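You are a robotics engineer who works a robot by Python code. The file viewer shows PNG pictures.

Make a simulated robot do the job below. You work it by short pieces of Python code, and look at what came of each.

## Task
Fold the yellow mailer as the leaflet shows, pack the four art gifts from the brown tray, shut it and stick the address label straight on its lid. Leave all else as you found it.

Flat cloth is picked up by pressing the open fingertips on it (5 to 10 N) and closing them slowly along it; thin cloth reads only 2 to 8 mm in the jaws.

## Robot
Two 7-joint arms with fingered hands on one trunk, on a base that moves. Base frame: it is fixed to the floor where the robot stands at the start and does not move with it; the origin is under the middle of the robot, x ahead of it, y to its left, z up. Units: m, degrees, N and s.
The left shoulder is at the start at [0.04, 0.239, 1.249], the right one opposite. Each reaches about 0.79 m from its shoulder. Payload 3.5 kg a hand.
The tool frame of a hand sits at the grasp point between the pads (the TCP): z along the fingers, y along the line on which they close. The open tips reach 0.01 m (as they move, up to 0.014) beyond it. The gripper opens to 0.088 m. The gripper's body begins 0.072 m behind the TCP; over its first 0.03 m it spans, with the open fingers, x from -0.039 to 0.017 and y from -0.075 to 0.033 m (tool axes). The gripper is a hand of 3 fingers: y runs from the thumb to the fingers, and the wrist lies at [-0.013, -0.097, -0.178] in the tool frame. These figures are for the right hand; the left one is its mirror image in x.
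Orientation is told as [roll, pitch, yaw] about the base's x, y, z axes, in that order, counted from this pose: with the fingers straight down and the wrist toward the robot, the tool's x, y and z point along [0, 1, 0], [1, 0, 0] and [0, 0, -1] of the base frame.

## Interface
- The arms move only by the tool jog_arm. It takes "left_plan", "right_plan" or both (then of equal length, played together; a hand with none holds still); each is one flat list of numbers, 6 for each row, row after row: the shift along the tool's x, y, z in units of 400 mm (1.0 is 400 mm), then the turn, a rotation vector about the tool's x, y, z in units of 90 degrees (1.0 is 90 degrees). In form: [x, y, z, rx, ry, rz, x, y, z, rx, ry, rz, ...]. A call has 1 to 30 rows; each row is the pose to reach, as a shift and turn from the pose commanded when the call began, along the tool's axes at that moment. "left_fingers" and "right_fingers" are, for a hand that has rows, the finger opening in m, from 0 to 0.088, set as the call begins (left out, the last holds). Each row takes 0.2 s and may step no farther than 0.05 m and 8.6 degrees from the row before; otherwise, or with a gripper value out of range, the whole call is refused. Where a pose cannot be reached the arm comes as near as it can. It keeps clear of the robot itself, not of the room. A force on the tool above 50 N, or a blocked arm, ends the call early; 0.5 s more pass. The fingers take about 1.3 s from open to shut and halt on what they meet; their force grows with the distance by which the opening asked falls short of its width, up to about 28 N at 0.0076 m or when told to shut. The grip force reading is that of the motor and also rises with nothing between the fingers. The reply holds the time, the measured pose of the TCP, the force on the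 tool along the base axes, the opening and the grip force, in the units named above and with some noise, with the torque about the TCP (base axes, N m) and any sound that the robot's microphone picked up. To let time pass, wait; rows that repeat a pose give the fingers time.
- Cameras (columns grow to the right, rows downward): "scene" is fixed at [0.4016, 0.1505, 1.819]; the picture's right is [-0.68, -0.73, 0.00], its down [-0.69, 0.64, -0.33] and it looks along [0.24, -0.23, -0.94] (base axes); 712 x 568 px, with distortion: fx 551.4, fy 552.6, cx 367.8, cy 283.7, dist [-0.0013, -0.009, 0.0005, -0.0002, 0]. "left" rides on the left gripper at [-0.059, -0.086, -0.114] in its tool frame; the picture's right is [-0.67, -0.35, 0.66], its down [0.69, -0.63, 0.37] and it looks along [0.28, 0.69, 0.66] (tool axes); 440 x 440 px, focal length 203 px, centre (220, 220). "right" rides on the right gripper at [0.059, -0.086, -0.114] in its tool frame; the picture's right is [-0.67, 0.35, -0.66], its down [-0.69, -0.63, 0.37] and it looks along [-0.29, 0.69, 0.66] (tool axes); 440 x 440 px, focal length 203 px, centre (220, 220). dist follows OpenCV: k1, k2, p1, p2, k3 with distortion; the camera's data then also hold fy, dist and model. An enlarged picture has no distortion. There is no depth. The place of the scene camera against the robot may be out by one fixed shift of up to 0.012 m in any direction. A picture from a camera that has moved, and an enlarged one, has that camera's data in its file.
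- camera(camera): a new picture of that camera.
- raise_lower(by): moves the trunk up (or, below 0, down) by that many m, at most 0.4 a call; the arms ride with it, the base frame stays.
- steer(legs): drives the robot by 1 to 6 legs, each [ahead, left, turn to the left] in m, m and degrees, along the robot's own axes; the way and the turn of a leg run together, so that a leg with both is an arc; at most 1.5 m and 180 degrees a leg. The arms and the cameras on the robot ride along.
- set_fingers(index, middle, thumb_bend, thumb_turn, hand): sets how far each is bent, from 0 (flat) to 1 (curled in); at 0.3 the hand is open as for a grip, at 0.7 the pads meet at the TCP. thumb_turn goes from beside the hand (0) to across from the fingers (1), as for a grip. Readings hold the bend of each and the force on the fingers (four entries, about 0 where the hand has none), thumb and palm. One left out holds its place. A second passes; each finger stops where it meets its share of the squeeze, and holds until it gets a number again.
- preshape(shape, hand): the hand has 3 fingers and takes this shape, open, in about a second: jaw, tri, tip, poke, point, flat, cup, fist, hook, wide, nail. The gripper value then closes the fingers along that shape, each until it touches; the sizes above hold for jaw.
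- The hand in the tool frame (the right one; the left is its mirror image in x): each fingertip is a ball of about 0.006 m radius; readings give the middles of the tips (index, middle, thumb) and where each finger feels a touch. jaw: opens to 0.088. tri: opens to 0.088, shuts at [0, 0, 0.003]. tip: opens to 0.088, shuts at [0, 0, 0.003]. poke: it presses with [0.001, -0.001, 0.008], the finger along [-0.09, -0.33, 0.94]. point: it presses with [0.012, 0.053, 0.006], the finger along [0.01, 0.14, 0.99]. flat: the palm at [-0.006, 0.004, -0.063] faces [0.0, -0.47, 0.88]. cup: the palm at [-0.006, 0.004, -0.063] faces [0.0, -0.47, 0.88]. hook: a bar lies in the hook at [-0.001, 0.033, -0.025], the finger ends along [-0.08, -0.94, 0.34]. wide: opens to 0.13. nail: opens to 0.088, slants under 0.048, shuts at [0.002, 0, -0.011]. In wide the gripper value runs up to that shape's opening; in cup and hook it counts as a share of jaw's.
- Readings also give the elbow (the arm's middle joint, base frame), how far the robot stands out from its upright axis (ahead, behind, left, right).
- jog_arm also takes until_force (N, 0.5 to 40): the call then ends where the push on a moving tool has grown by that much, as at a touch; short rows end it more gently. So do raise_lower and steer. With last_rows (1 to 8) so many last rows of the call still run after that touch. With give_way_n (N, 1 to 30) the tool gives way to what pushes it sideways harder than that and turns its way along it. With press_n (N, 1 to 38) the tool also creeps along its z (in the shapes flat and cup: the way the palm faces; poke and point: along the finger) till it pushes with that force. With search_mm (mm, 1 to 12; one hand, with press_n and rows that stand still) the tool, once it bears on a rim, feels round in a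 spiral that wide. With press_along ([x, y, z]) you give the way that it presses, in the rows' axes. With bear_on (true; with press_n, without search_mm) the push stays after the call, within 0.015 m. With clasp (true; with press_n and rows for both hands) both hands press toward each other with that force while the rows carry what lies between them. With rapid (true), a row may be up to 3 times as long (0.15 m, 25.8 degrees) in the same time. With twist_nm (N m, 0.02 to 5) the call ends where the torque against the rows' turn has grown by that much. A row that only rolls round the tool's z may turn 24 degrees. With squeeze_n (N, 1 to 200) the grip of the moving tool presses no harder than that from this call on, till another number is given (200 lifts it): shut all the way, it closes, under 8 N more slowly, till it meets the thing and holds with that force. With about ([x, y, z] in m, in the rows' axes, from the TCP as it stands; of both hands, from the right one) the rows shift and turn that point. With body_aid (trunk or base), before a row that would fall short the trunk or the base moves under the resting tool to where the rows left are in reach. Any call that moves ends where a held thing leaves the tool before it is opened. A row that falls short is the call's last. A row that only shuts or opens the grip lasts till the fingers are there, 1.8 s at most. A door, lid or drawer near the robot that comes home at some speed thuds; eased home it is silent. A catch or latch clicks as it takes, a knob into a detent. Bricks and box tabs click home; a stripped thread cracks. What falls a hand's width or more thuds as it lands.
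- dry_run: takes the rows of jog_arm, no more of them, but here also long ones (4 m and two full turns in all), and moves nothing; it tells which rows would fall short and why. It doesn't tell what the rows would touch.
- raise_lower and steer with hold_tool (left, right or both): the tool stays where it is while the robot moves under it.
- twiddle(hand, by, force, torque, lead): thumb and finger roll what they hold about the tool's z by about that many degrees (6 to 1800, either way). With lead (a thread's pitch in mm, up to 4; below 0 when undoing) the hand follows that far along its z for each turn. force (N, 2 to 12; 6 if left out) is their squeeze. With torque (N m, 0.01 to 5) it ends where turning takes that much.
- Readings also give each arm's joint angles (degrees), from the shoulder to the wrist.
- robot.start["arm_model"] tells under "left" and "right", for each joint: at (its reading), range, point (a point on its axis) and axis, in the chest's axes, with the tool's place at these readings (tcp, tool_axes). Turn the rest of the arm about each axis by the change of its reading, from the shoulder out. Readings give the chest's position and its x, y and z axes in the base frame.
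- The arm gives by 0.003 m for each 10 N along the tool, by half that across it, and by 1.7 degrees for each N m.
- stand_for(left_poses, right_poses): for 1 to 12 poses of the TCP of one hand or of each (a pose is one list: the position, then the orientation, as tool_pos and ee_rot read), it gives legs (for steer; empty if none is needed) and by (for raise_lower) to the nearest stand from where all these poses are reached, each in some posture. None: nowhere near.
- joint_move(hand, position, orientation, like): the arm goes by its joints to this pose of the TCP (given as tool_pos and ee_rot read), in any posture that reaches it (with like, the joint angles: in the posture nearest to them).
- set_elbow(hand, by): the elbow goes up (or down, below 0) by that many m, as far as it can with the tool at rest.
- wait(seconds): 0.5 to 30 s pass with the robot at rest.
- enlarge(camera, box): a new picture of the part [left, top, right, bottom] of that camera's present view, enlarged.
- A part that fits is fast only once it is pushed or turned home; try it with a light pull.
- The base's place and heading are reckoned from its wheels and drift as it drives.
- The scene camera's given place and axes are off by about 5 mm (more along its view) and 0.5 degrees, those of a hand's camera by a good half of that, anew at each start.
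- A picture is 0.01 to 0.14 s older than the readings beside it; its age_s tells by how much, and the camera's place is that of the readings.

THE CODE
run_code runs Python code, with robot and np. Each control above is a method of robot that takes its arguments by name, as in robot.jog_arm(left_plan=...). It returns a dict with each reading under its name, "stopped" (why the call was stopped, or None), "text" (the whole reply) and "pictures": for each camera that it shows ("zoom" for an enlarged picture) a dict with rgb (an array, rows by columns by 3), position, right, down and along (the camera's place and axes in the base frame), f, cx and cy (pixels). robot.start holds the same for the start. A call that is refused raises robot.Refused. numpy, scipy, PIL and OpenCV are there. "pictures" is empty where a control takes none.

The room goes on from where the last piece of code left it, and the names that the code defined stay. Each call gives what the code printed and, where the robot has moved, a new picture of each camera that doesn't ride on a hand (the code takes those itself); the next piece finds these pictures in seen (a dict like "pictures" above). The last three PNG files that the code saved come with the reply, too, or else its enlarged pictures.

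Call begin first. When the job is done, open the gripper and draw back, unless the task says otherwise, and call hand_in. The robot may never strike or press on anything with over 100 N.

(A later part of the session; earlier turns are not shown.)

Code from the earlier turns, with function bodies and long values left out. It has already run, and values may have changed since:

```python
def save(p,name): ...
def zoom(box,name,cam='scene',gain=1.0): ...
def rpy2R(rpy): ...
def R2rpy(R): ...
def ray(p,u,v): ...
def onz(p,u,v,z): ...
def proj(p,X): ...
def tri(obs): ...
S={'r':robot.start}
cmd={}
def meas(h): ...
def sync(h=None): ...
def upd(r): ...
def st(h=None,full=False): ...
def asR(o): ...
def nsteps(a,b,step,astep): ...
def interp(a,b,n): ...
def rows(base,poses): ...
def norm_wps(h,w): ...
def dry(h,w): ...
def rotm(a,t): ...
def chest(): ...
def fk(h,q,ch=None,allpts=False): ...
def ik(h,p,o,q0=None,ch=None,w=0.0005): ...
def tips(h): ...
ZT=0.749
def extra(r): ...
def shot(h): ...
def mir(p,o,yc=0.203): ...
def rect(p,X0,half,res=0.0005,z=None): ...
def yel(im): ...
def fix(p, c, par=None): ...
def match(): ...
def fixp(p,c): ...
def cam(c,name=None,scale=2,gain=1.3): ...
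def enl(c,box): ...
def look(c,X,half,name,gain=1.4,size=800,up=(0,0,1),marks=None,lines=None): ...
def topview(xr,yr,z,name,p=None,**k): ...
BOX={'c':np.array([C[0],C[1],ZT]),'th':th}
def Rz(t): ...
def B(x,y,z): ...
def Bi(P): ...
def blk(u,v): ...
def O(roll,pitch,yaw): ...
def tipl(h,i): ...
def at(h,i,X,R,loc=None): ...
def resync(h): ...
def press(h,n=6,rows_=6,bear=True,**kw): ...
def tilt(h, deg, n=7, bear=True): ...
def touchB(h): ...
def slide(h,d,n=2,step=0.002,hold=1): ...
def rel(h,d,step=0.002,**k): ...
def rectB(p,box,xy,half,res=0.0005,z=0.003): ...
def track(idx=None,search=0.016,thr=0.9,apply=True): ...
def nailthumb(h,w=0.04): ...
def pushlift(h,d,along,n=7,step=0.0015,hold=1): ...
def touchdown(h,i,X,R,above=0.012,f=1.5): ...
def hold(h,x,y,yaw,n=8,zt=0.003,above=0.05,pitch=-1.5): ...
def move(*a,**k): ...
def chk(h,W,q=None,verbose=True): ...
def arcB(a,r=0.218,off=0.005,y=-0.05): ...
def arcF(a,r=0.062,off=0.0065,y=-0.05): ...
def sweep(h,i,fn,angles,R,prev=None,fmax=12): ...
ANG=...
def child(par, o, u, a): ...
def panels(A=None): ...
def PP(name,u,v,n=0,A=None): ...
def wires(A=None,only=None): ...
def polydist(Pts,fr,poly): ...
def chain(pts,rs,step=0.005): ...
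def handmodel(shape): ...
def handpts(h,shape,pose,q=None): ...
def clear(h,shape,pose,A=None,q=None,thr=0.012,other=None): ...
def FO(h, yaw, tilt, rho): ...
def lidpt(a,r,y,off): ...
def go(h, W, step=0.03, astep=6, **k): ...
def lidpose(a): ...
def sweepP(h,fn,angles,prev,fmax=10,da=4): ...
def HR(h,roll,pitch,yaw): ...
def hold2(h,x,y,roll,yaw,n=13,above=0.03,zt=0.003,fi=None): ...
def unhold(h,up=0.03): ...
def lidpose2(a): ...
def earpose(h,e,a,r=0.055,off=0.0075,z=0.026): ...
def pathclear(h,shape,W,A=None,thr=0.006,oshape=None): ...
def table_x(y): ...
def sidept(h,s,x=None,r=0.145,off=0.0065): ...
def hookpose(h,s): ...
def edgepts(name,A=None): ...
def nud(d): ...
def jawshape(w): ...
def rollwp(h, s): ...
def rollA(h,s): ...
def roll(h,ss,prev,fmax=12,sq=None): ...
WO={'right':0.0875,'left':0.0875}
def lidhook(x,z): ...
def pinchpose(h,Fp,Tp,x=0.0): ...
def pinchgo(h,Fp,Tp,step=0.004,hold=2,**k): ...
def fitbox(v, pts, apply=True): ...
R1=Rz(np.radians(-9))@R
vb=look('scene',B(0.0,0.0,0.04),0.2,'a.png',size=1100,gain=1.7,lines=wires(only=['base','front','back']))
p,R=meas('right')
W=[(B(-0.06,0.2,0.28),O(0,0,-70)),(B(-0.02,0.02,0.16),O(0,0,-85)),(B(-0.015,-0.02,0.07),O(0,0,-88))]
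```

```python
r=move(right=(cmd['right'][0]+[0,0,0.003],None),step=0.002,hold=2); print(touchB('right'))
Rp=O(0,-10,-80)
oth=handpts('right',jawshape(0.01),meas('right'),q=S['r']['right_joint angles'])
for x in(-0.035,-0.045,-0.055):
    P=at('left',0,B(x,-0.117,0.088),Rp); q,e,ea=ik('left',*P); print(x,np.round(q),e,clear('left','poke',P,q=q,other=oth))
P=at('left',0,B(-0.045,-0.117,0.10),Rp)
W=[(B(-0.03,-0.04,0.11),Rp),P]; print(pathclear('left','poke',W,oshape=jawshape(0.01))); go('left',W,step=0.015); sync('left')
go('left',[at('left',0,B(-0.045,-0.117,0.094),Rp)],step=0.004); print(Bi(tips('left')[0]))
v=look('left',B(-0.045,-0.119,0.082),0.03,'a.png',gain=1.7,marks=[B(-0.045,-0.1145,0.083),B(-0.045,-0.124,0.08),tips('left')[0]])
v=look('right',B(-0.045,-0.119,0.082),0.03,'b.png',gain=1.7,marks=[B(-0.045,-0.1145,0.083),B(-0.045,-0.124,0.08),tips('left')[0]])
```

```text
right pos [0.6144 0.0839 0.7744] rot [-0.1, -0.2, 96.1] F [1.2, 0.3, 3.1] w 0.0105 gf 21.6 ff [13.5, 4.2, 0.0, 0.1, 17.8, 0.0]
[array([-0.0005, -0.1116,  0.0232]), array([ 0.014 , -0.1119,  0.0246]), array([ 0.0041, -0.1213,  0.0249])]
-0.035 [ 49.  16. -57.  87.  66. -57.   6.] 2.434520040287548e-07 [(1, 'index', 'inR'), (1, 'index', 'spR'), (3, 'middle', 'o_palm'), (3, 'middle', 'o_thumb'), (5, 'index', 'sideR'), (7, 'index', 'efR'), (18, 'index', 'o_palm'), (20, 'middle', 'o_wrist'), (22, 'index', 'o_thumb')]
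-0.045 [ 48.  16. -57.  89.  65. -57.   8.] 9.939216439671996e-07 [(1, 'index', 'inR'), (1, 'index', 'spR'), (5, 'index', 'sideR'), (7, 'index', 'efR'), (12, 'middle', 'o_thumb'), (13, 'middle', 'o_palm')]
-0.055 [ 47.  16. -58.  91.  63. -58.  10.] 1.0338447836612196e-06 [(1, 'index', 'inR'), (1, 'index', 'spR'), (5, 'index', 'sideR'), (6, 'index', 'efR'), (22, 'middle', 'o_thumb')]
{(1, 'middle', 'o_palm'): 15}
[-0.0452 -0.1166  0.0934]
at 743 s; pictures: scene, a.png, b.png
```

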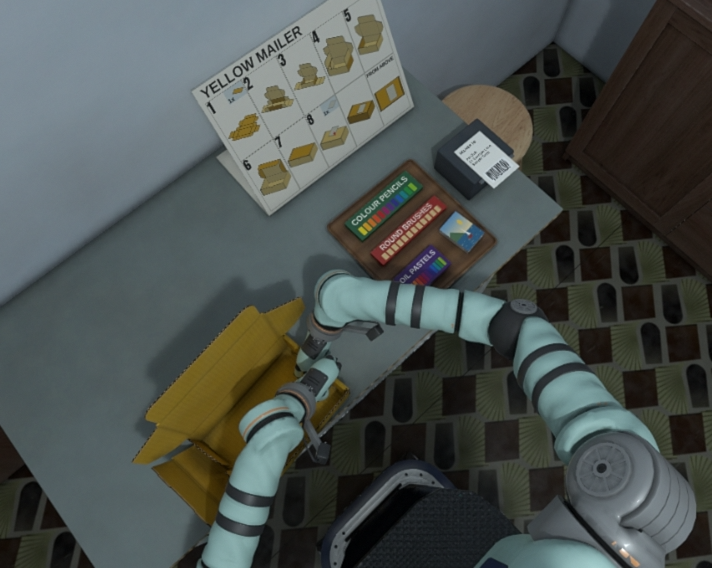

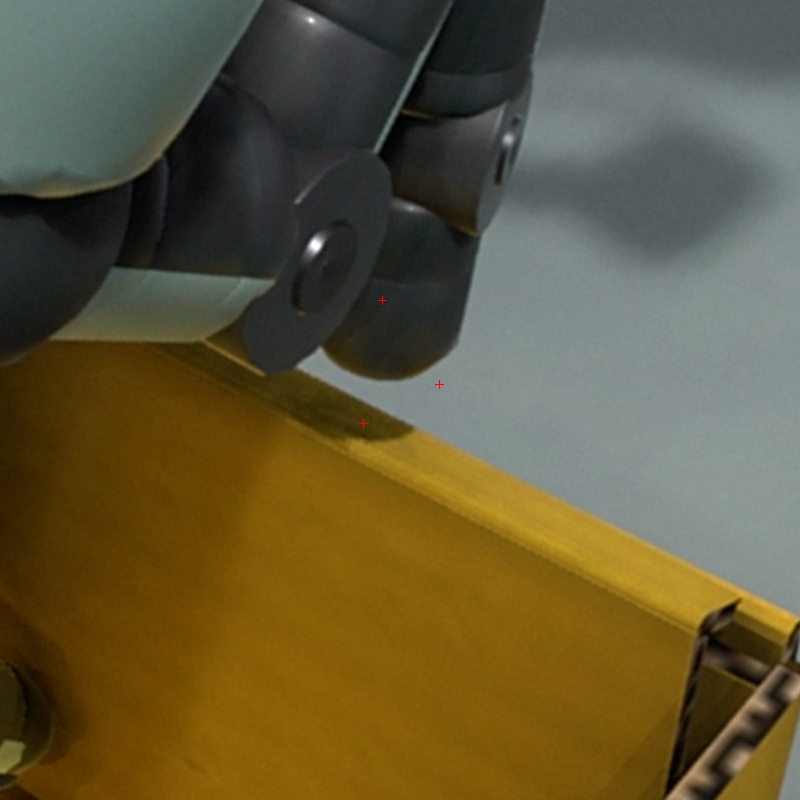

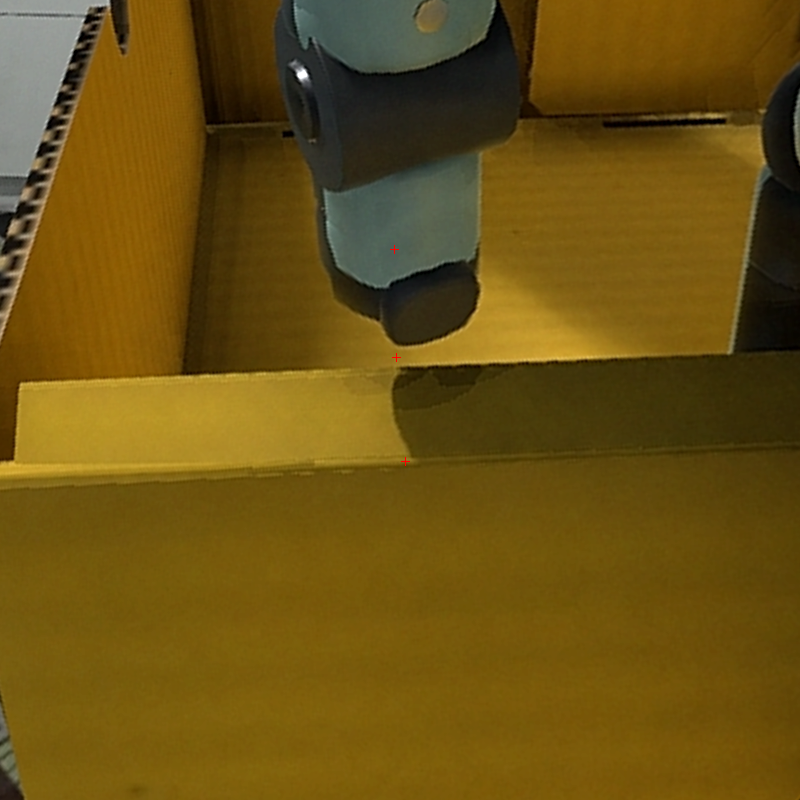

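```python
go('left',[at('left',0,B(-0.045,-0.115,0.093),Rp)],step=0.004)
r=move(right=(None,None),hold=3,rf=0.0,squeeze_n=9); print(touchB('right'))
r=move(left=(cmd['left'][0]+[0,0,-0.012],None),step=0.0015,until_force=3,quiet=True); print(Bi(tips('left')[0]),touchB('left'),r['left_force'])
for i in range(5):
    r=move(left=(cmd['left'][0]+[0,0,-0.002],None),step=0.001,hold=2,quiet=True)
    print(Bi(tips('left')[0]),touchB('left'),r['left_force'],r['right_force'],r['right_finger forces'],r['right_gripper_width'],extra(r))
    if r['left_force'][2]>16 or extra(r): break
v=look('left',B(-0.04,-0.116,0.01),0.035,'a.png',gain=2.0)
v=look('right',B(-0.045,-0.119,0.082),0.04,'b.png',gain=1.7)
```

```text
right pos [0.6132 0.0818 0.7749] rot [0.0, -0.1, 96.2] F [-1.3, 0.8, 3.8] w 0.0117 gf 9.8 ff [5.0, 1.2, 0.1, 0.1, 5.9, 0.0]
[array([-0.0019, -0.1143,  0.0239]), array([ 0.0129, -0.1138,  0.0231]), array([ 0.0036, -0.1229,  0.0248])]
[-0.0445 -0.1143  0.0862] [array([-0.0451, -0.1166,  0.0812]), None, None] [0.7, 0.2, 1.5]
[-0.0448 -0.1139  0.0862] [array([-0.0438, -0.1166,  0.0823]), None, None] [0.1, 1.5, 5.8] [-0.9, -1.8, 1.6] [4.1, 1.3, 0.0, 0.0, 6.6, 0.1] 0.0104 []
[-0.0466 -0.1141  0.0859] [array([-0.0443, -0.1158,  0.0807]), None, None] [-0.9, 2.2, 9.2] [-0.3, -2.2, 3.0] [4.1, 1.3, 0.0, 0.0, 7.2, 0.0] 0.0103 []
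[-0.0465 -0.1142  0.0856] [array([-0.045 , -0.116 ,  0.0807]), None, None] [-1.5, 1.6, 13.3] [-0.6, -2.2, 0.9] [4.1, 1.1, 0.0, 0.1, 7.5, 0.0] 0.0103 []
[-0.0457 -0.1155  0.086 ] [array([-0.0444, -0.1187,  0.08  ]), None, None] [-3.1, 2.9, 16.6] [1.4, -2.8, 1.6] [3.7, 1.1, 0.1, 0.0, 7.8, 0.0] 0.0102 []
at 751 s; pictures: scene, a.png, b.png
```

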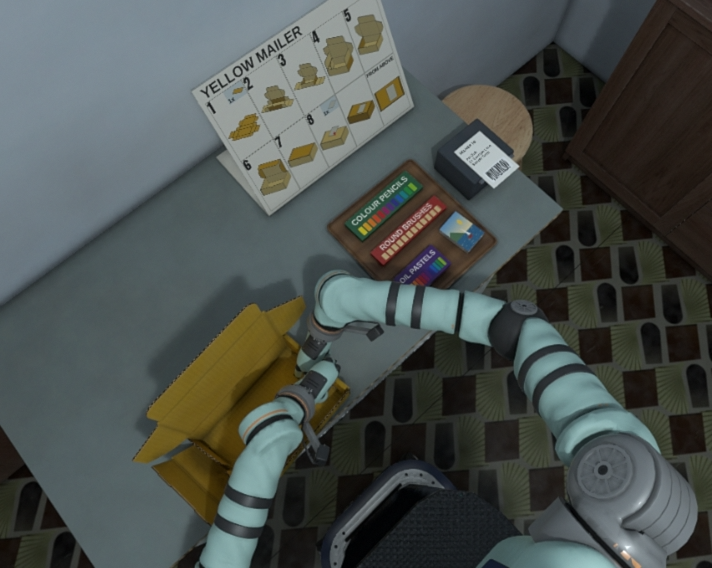

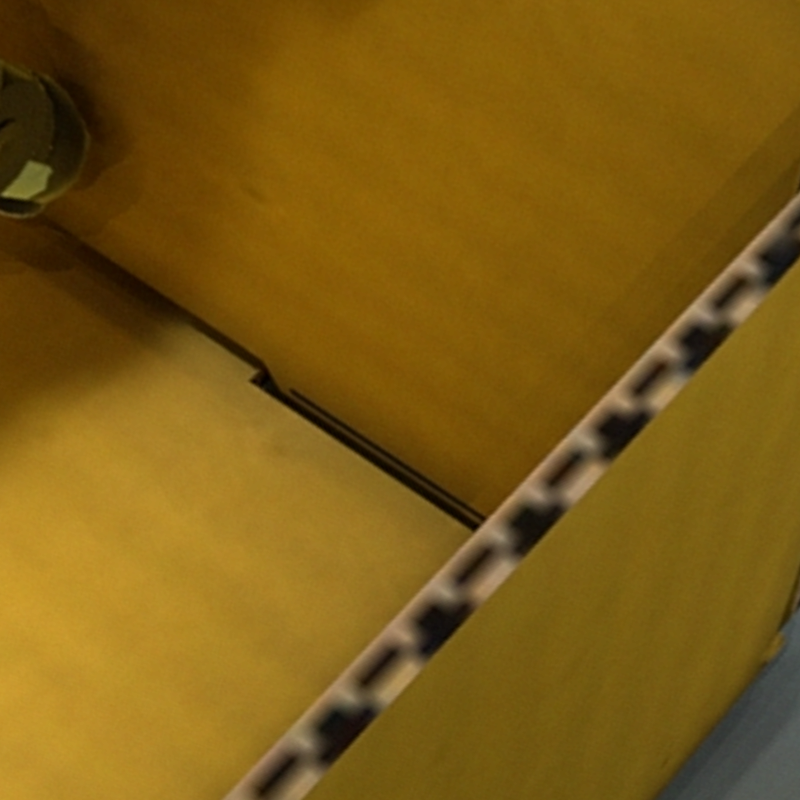

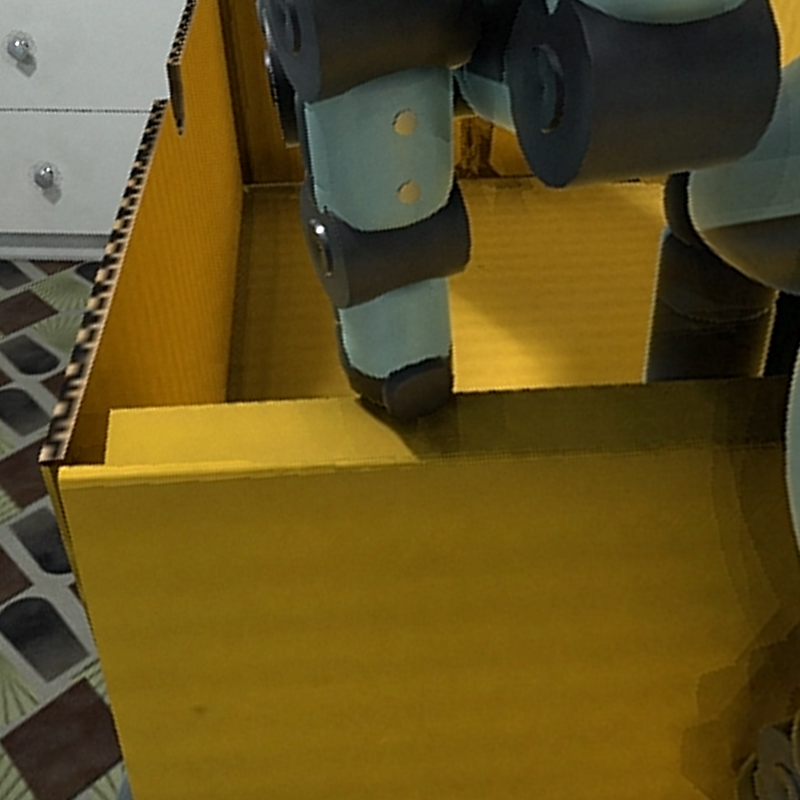

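```python
for i in range(5):
    r=move(left=(cmd['left'][0]+Rz(BOX['th'])@[0,0.0006,-0.002],None),step=0.001,hold=2,quiet=True)
    print(Bi(tips('left')[0]),touchB('left'),r['left_force'],r['right_force'],r['right_finger forces'],r['right_gripper_width'],extra(r))
    if r['left_force'][2]>28 or extra(r): break
v=look('left',B(-0.04,-0.116,0.01),0.035,'a.png',gain=2.0)
v=look('right',B(-0.045,-0.119,0.082),0.04,'b.png',gain=1.7)
```

```text
[-0.0448 -0.1162  0.0842] [array([-0.0457, -0.1198,  0.0789]), None, None] [-5.5, 2.9, 18.6] [1.0, -3.8, 0.6] [3.0, 1.1, 0.1, 0.0, 8.2, 0.0] 0.0103 []
  >> heard: click, click
[-0.0445 -0.1166  0.0841] [array([-0.046 , -0.1213,  0.0794]), None, None] [-2.7, 2.9, 23.1] [1.8, -4.4, 0.5] [2.6, 1.1, 0.1, 0.0, 8.1, 0.0] 0.01 ['heard: click, click']
at 754 s; pictures: scene, a.png, b.png
```

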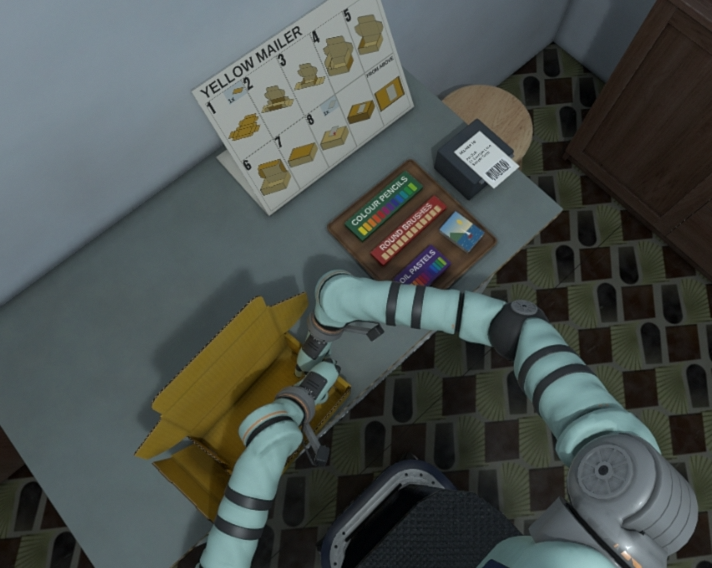

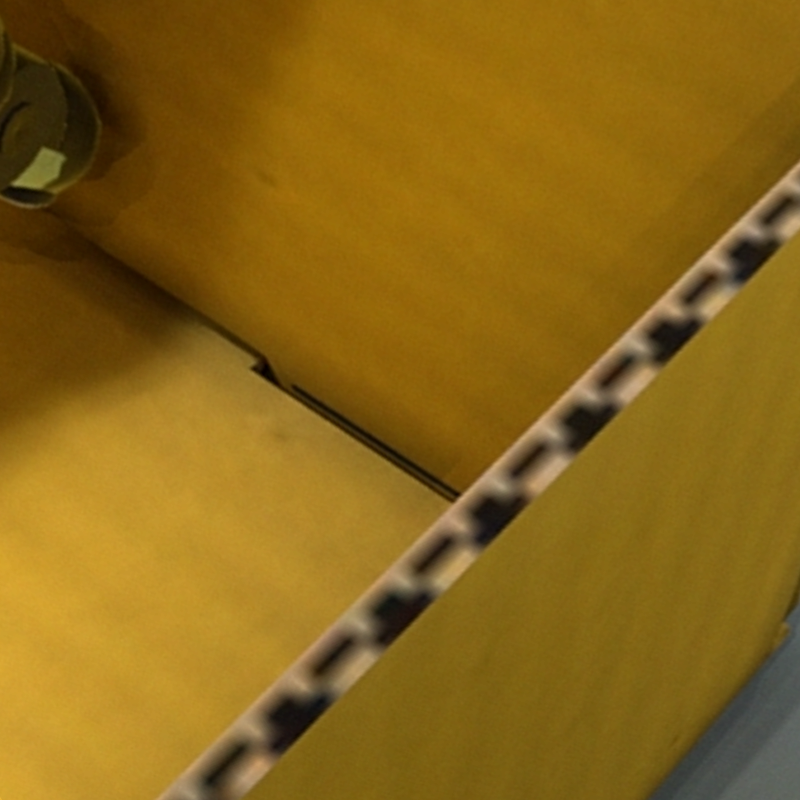

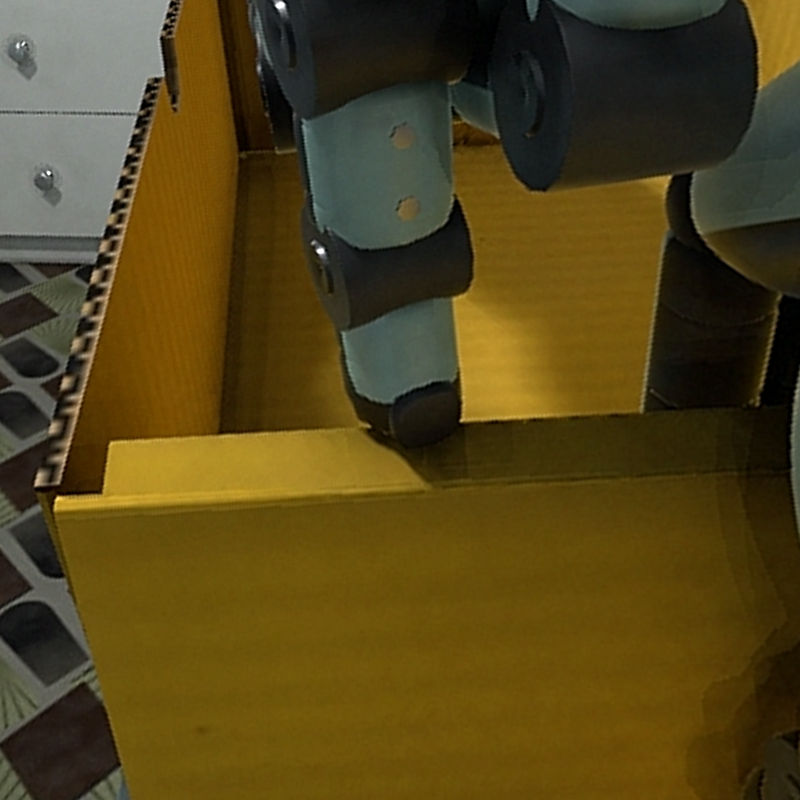

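```python
p,R=cmd['left']; move(left=(p+[0,0,0.02],None),step=0.004,quiet=True); sync('left')
go('left',[(B(-0.03,-0.03,0.11),O(0,0,-85))])
r=move(right=(None,None),hold=4,rf=0.035,squeeze_n=200); WO['right']=0.035; sync('right')
go('right',[(cmd['right'][0]+[0,0,0.085],None)],step=0.015)
v=look('left',B(0.0,-0.116,0.04),0.09,'a.png',gain=1.7)
go('right',[(cmd['right'][0]+[0,-0.1,0.05],None)])
go('left',[(B(-0.03,0.02,0.2),O(0,0,-85)),(B(-0.05,0.30,0.24),O(0,0,-80))])
vb=look('scene',B(0.0,0.0,0.04),0.2,'b.png',size=1100,gain=1.7,lines=wires(only=['base','front','back']))
```

```text
right pos [0.6126 0.0838 0.7753] rot [0.0, -0.1, 96.2] F [0.4, -0.1, 0.8] w 0.034 gf 0.1 ff [0.1, 0.0, 0.1, 0.0, 0.0, 0.1]
at 765 s; pictures: scene, a.png, b.png
```

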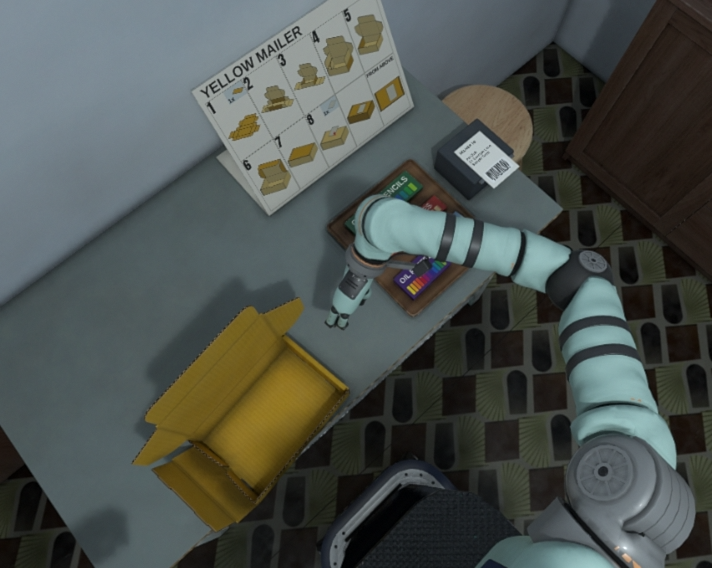

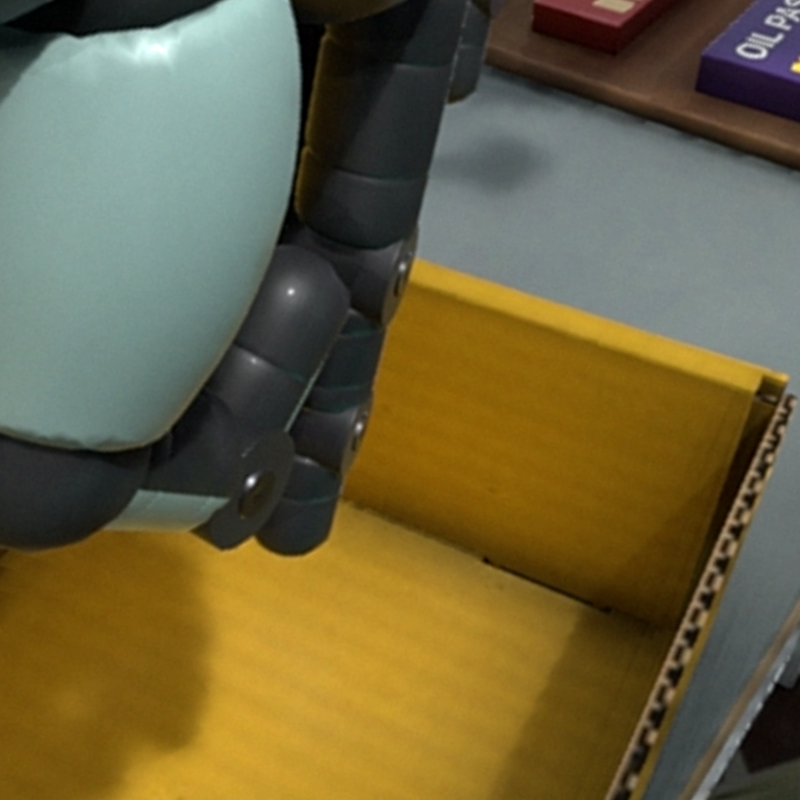

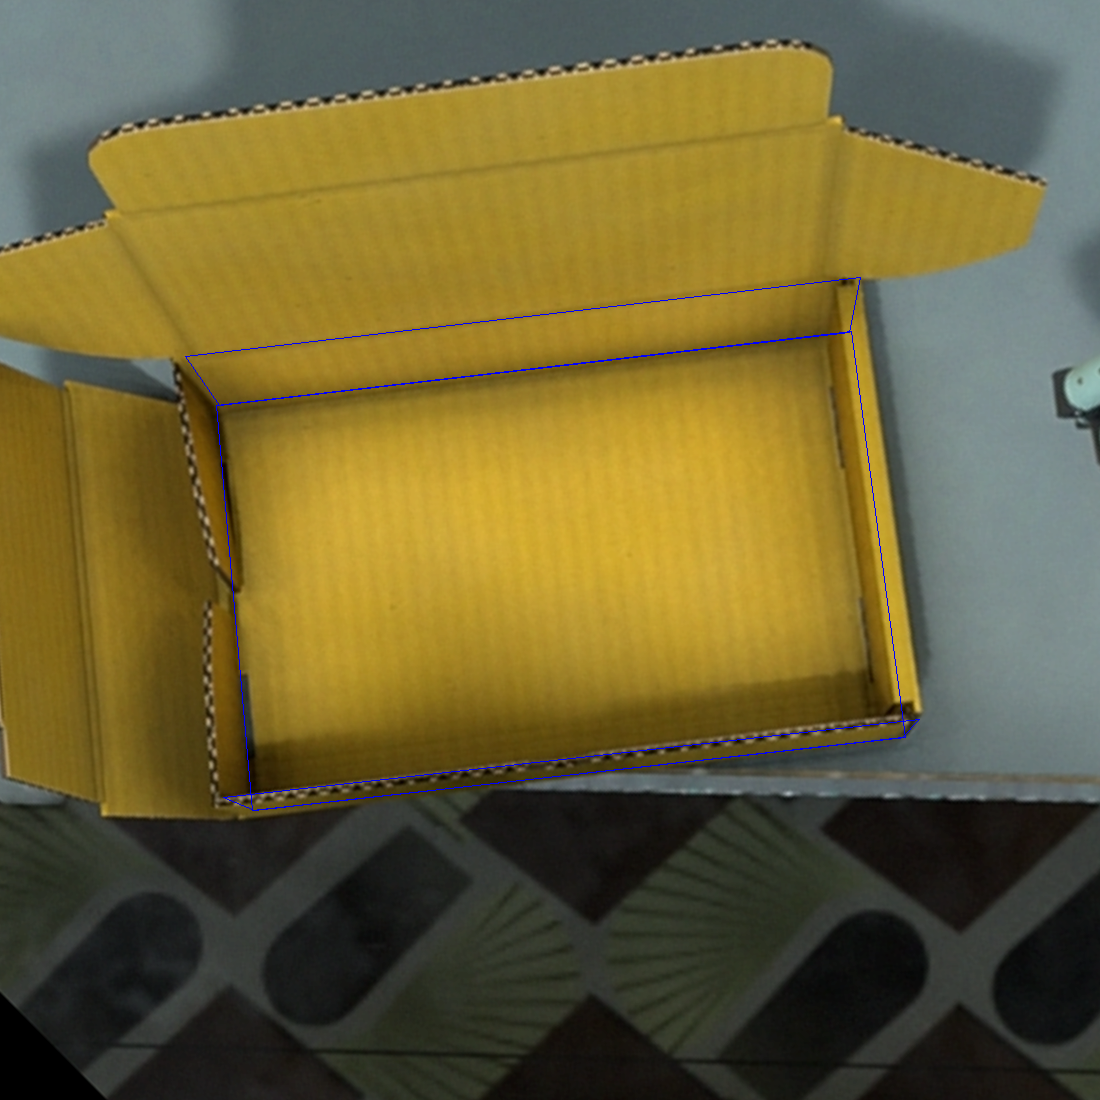

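```python
ANG.update(sideR=90,sp1R=90,sp2R=90,efR=90,ebR=90,back=89.5,lid=-1,dustR=17)
fitbox(vb,[((-0.0805,0.121,0.078),215,803),((-0.0805,-0.121,0.078),910,717),((0.079,0.121,0.078),175,360),((0.079,-0.121,0.078),850,280)])
upd(robot.preshape(shape='jaw',hand='left')); sync('left'); WO['left']=0.0875
Rt=O(0,0,-25); TH=[0,-0.05,0.001]
W=[at('left',2,B(-0.10,0.085,0.20),Rt,loc=TH),at('left',2,B(-0.10,0.075,0.05),Rt,loc=TH)]
print(pathclear('left','jaw',W,thr=0.012)); print(clear('left','jaw',W[-1],q=ik('left',*W[-1])[0]))
go('left',W); sync('left')
go('left',[(cmd['left'][0]+[0.013+0.026,0.002,0],None)],step=0.004,until_force=4); st('left')
go('left',[(cmd['left'][0]+[-0.01,0,0],None),(cmd['left'][0]+[-0.015,0,0.15],None),(cmd['left'][0]+[-0.015,0.2,0.15],None)])
vb=look('scene',B(0.02,0.0,0.04),0.2,'b.png',size=1100,gain=1.7)
```

```text
fit [0.5951 0.2039] 6.488641084622611 [-0.     -0.0001 -0.0013 -0.0002  0.0002  0.0002  0.0011  0.0002]
{(1, 'thumb', 'front'): 10}
[(10, 'thumb', 'front')]
left pos [0.576  0.2536 0.7995] rot [0.1, 0.1, -18.4] F [-0.6, -0.9, 0.0] w 0.0815 gf 0.1 ff [0.0, 0.1, 0.0, 0.1, 0.5, 0.0]
at 776 s; pictures: scene, b.png
```

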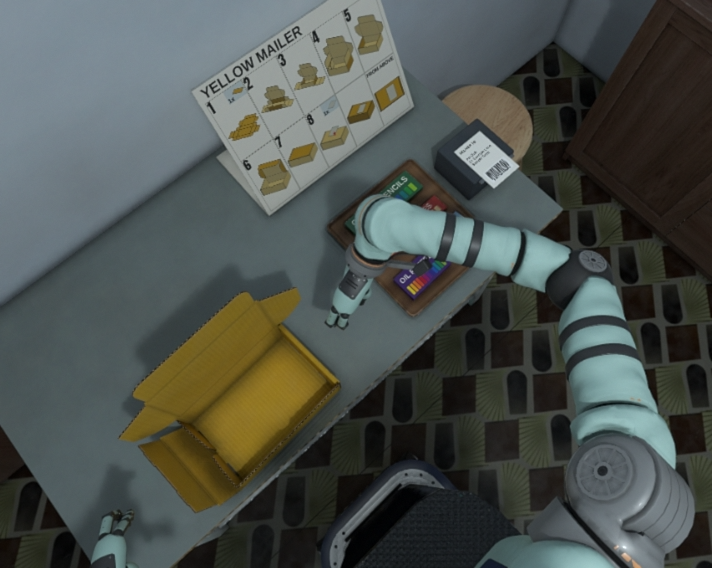

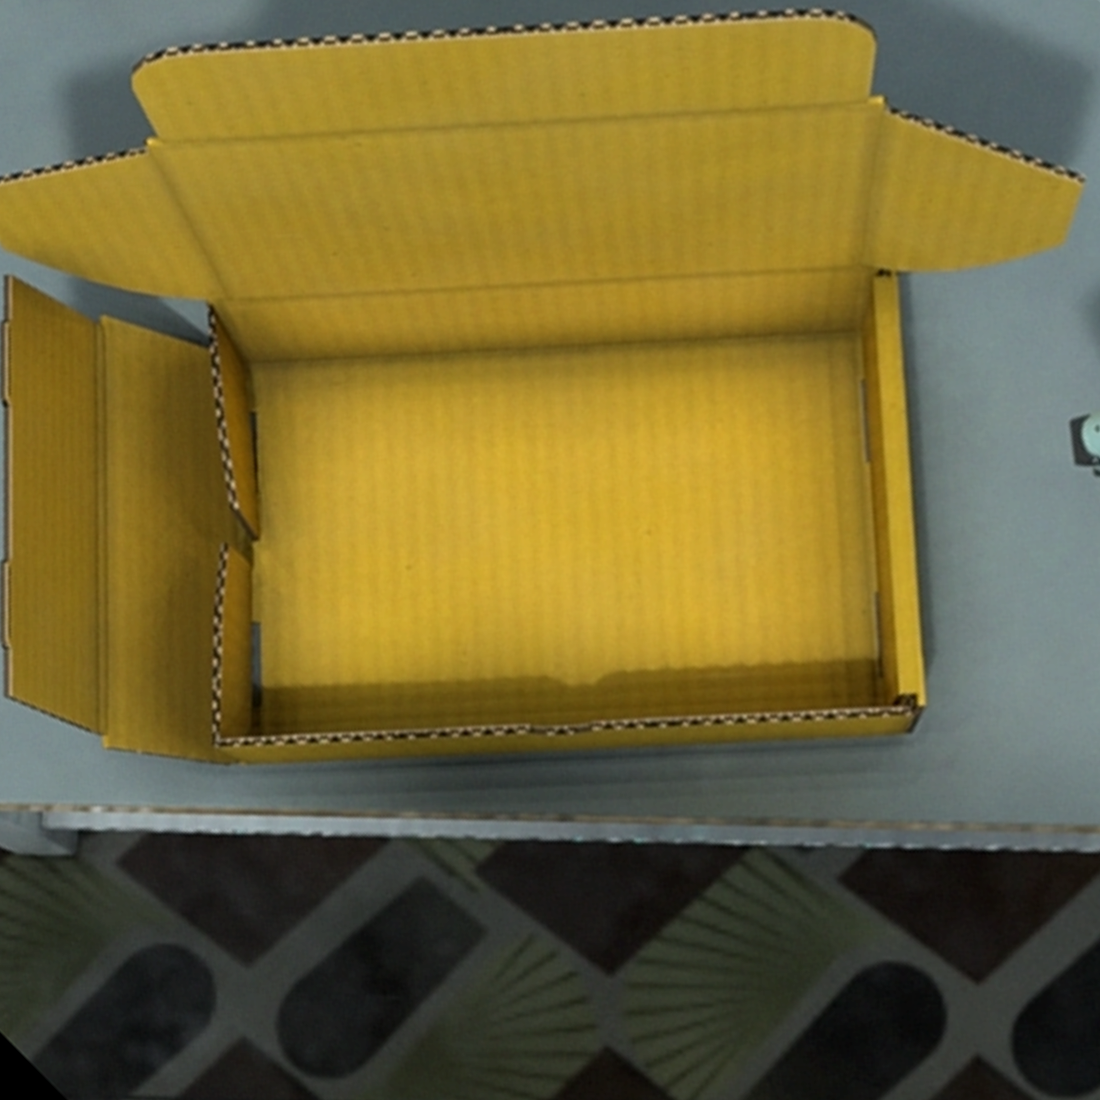

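```python
CORN=[(-0.0805,0.121,0.078),(-0.0805,-0.121,0.078),(0.079,0.121,0.078),(0.079,-0.121,0.078)]
fitbox(vb,[(c,*u) for c,u in zip(CORN,[(216,742),(914,710),(211,304),(886,270)])])
move(right=(None,None),rf=0.04,hold=3,quiet=True); sync('right')
Rh=HR('right',0,0,90); W=[(B(-0.01,-0.12,0.13),Rh),(B(-0.005,-0.02,0.10),Rh)]
print(pathclear('right',jawshape(0.04),W,thr=0.012)); go('right',W)
hold2('right',-0.005,-0.02,0,90,n=11,above=0.04)
q=None; oth=handpts('right',jawshape(0.04),meas('right'),q=S['r']['right_joint angles'])
for s in (56,90,120,165,195,225,255):
    P,w,pitch=rollwp('left',s); q,e,ea=ik('left',*P,q0=q)
    print(s,round(w,3),round(pitch),np.round(q),round(e,4),[c for c in clear('left',jawshape(w),P,rollA('left',s),q=q,other=oth,thr=0.008) if c[2] not in('inL','sideL')])
P,w,_=rollwp('left',56)
W=[(P[0]+[0,0.03,0.04],P[1]),P]; print(pathclear('left','jaw',W)); go('left',W); sync('left')
roll('left',(80,110,135,160,170),56)
v=look('right',B(0.0,0.11,0.06),0.11,'a.png',marks=tips('left'))
v=look('left',B(0.0,0.11,0.06),0.10,'b.png',marks=tips('left'))
```

```text
fit [0.6247 0.2025] 2.136092942032727 [-0.0005 -0.     -0.0009 -0.0002  0.0006  0.0004  0.0008 -0.0002]
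{}
[]
right pos [0.6218 0.1835 0.7625] rot [-0.1, -0.4, 92.2] F [0.4, -2.1, 10.5] w 0.0407 gf 0.0 ff [3.1, 0.5, 0.0, 0.0, 7.9, 0.0]
pitch -0.4 [array([-0.0084,  0.0065,  0.0114]), array([0.0057, 0.0072, 0.0105]), array([-0.0036, -0.0453,  0.0117])]
56 0.088 -38 [ 54.  57. -86.  57. -24.  85.  28.] 0.0 []
90 0.088 -38 [ 58.  58. -85.  72. -18.  67.  38.] 0.0 []
120 0.088 -38 [ 58.  54. -85.  72. -17.  62.  40.] 0.0 []
165 0.088 -33 [ 59.  49. -88.  71. -18.  54.  45.] 0.0 []
195 0.059 -17 [ 70.  48. -98.  78. -25.  37.  67.] 0.0 [(7, 'thumb', 'efL')]
225 0.044 -1 [  79.   44. -108.   81.  -45.   30.   95.] 0.0 [(5, 'thumb', 'spL'), (7, 'thumb', 'efL')]
255 0.02 5 [  82.   42. -112.   80.  -51.   29.  103.] 0.0 [(2, 'thumb', 'spL'), (7, 'thumb', 'efL')]
{}
80 w 0.088 0.0859 [0.2, -0.1, 0.2] [0.0, 0.0, 0.1, 0.0, 0.0, 0.0] None [-0.1, -0.1, 11.4]
110 w 0.088 0.0859 [0.2, 0.6, -0.8] [0.0, 0.7, 0.1, 0.1, 0.0, 0.0] [None, array([0.0068, 0.1005, 0.1319]), None] [-1.1, -0.4, 12.0]
135 w 0.088 0.0859 [0.0, 1.3, 0.6] [0.0, 1.8, 0.1, 0.0, 0.0, 0.0] [None, array([0.0078, 0.0787, 0.1219]), None] [-0.8, 0.0, 11.4]
160 w 0.088 0.086 [0.2, 0.9, 0.9] [0.1, 1.5, 0.0, 0.0, 0.1, 0.1] [None, array([0.0082, 0.0633, 0.101 ]), None] [0.8, 0.0, 11.2]
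170 w 0.08 0.0807 [1.0, -0.2, 1.5] [1.6, 0.3, 0.1, 0.0, 0.0, 0.0] [array([-0.0053,  0.0627,  0.0891]), array([0.0091, 0.061 , 0.089 ]), None] [0.3, 0.6, 9.7]
at 799 s; pictures: scene, a.png, b.png
```

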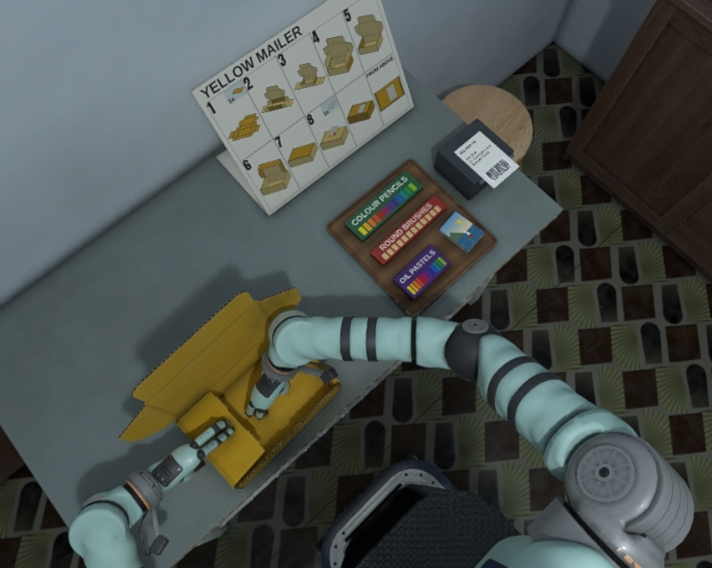

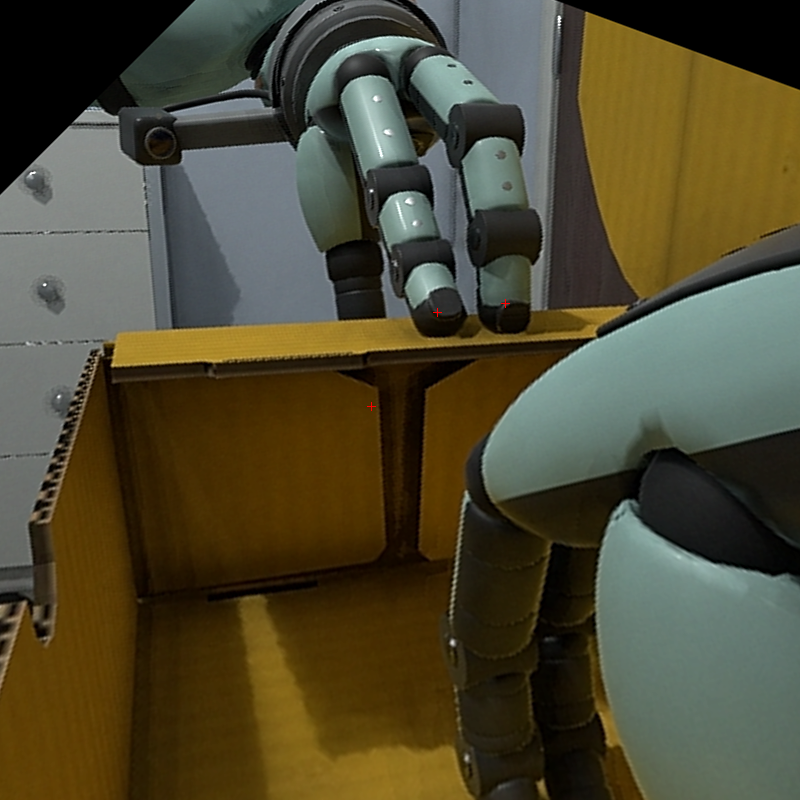

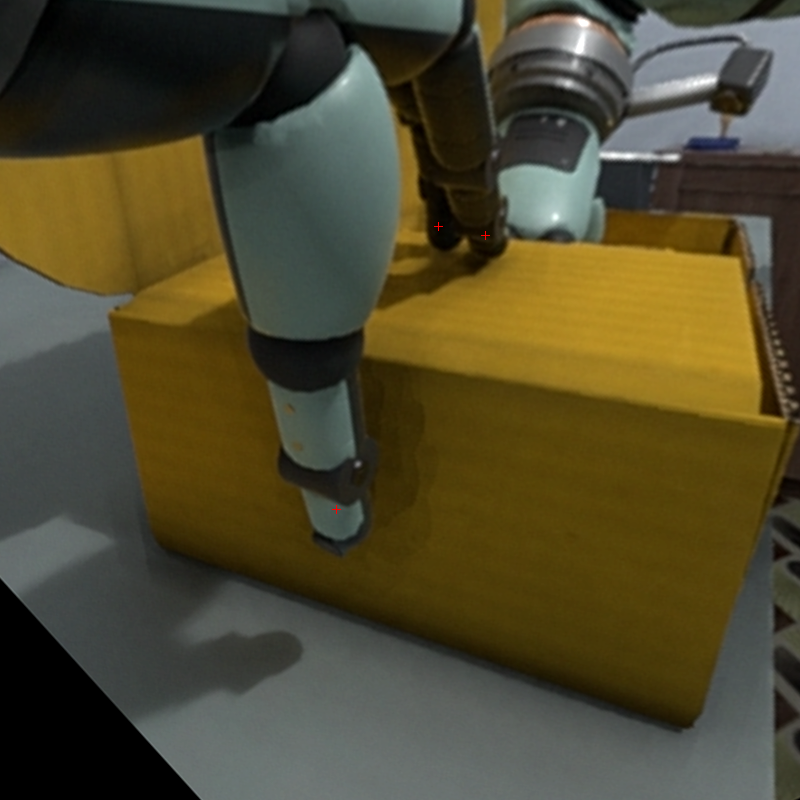

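```python
ok=roll('left',(182,195,208,222,236,250),170,fmax=10,sq=9)
v=look('right',B(0.0,0.11,0.04),0.09,'a.png',marks=tips('left'),lines=wires(only=['base','front']))
v=look('left',B(0.0,0.11,0.06),0.10,'b.png',marks=tips('left'))
```

```text
182 w 0.067 0.0673 [-0.1, 0.4, 1.4] [0.2, 1.2, 0.0, 0.1, 0.0, 0.0] [None, array([0.0094, 0.0574, 0.0775]), None] [-0.6, -0.3, 12.4]
195 w 0.059 0.0618 [-0.6, 1.6, 1.9] [1.7, 0.1, 0.0, 0.0, 1.9, 0.0] [array([-0.0039,  0.0647,  0.065 ]), None, array([0.0004, 0.127 , 0.0507])] [0.1, -0.3, 9.9]
208 w 0.054 0.0529 [0.7, 3.0, 2.5] [1.2, 0.0, 0.1, 0.1, 2.4, 0.1] [array([-0.0034,  0.0686,  0.0544]), None, array([0.0004, 0.1261, 0.0495])] [0.6, -0.1, 10.5]
222 w 0.046 0.043 [-0.9, 2.6, 4.2] [1.8, 0.1, 0.0, 0.0, 3.3, 0.1] [array([-0.005 ,  0.0788,  0.0423]), None, array([0.0001, 0.1259, 0.045 ])] [0.9, -0.1, 10.2]
236 w 0.036 0.037 [-0.7, 1.9, 3.8] [1.9, 0.0, 0.0, 0.0, 2.4, 0.0] [array([-0.0051,  0.0866,  0.0375]), None, array([0.0001, 0.1256, 0.0424])] [0.0, 0.1, 10.6]
250 w 0.025 0.0269 [0.2, 5.0, 4.4] [2.6, 0.0, 0.1, 0.1, 7.4, 0.1] [array([-0.0035,  0.1   ,  0.033 ]), None, array([0.0003, 0.1258, 0.0369])] [0.0, 0.2, 10.2]
at 807 s; pictures: scene, a.png, b.png
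```

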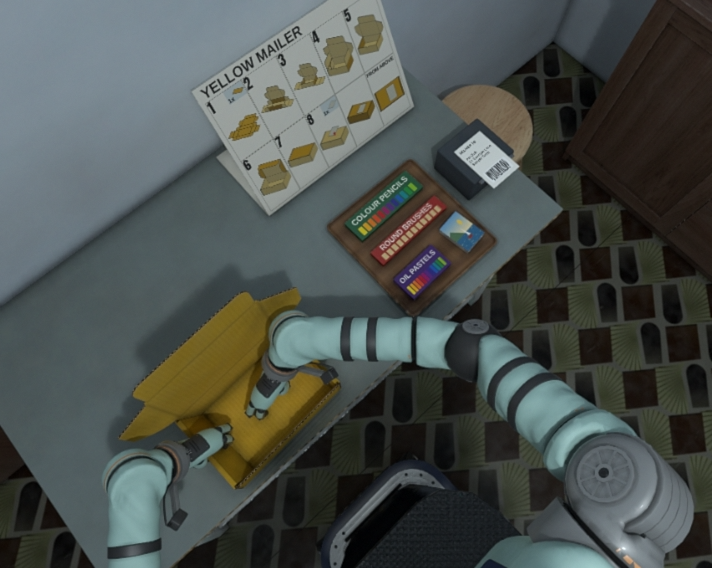

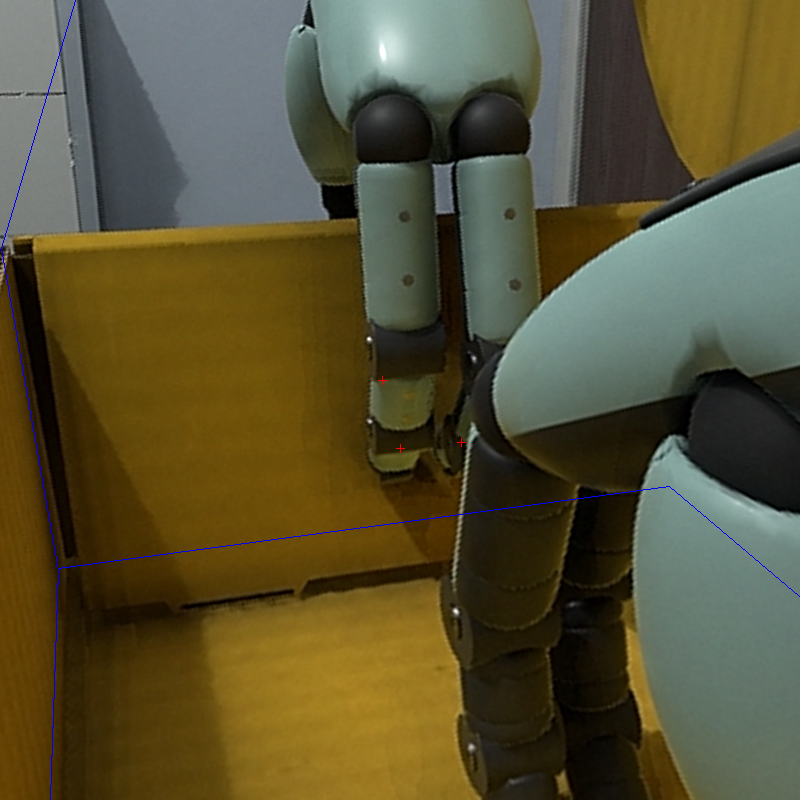

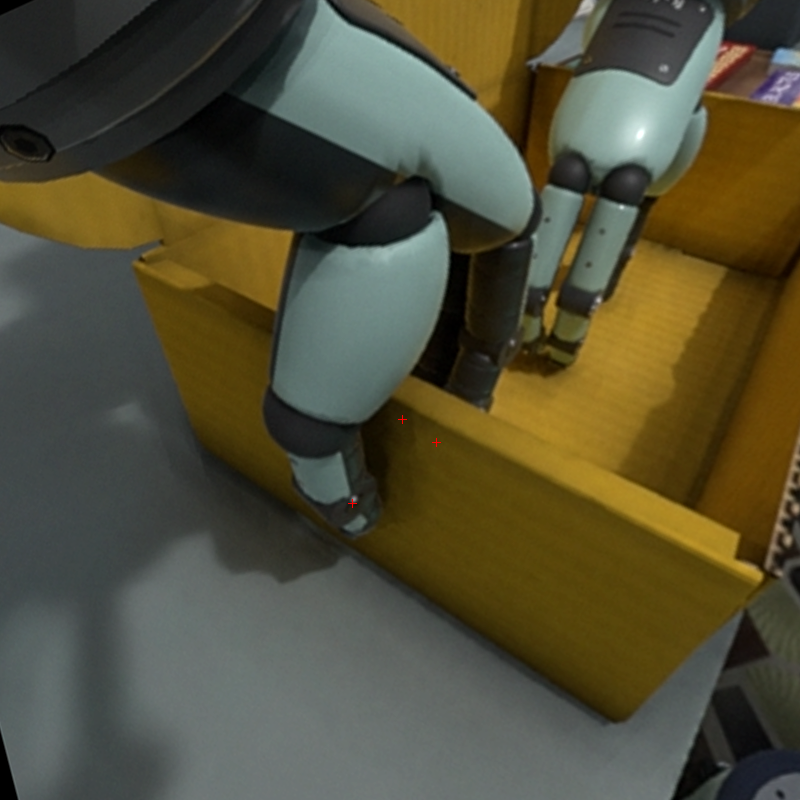

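```python
r=go('left',[(B(0,0.1195,0.030),O(0,0,-90))],step=0.002,hold=6,lf=0.0,squeeze_n=22); WO['left']=0
print(extra(r)); st(); print(touchB('left'),r['left_fingertips'])
v=look('right',B(-0.03,0.115,0.02),0.05,'a.png',gain=1.8)
```

```text
[]
left pos [0.6208 0.3182 0.7855] rot [0.1, -0.5, -87.9] F [-1.3, -2.0, 17.7] w 0.0221 gf 22.2 ff [14.8, 7.3, 0.1, 0.1, 19.6, 0.0]
right pos [0.6205 0.1826 0.7624] rot [-0.1, -0.3, 92.2] F [1.7, 0.9, 10.4] w 0.0397 gf 0.1 ff [4.2, 0.2, 0.1, 0.0, 5.5, 0.1]
[array([-0.0046,  0.1028,  0.0336]), array([0.0111, 0.1029, 0.0313]), array([-0.0001,  0.1266,  0.0353])] [[-0.0057, 0.015, 0.0035], [0.0096, 0.0161, 0.0021], [0.0, -0.0143, 0.0011]]
at 810 s; pictures: scene, a.png
```

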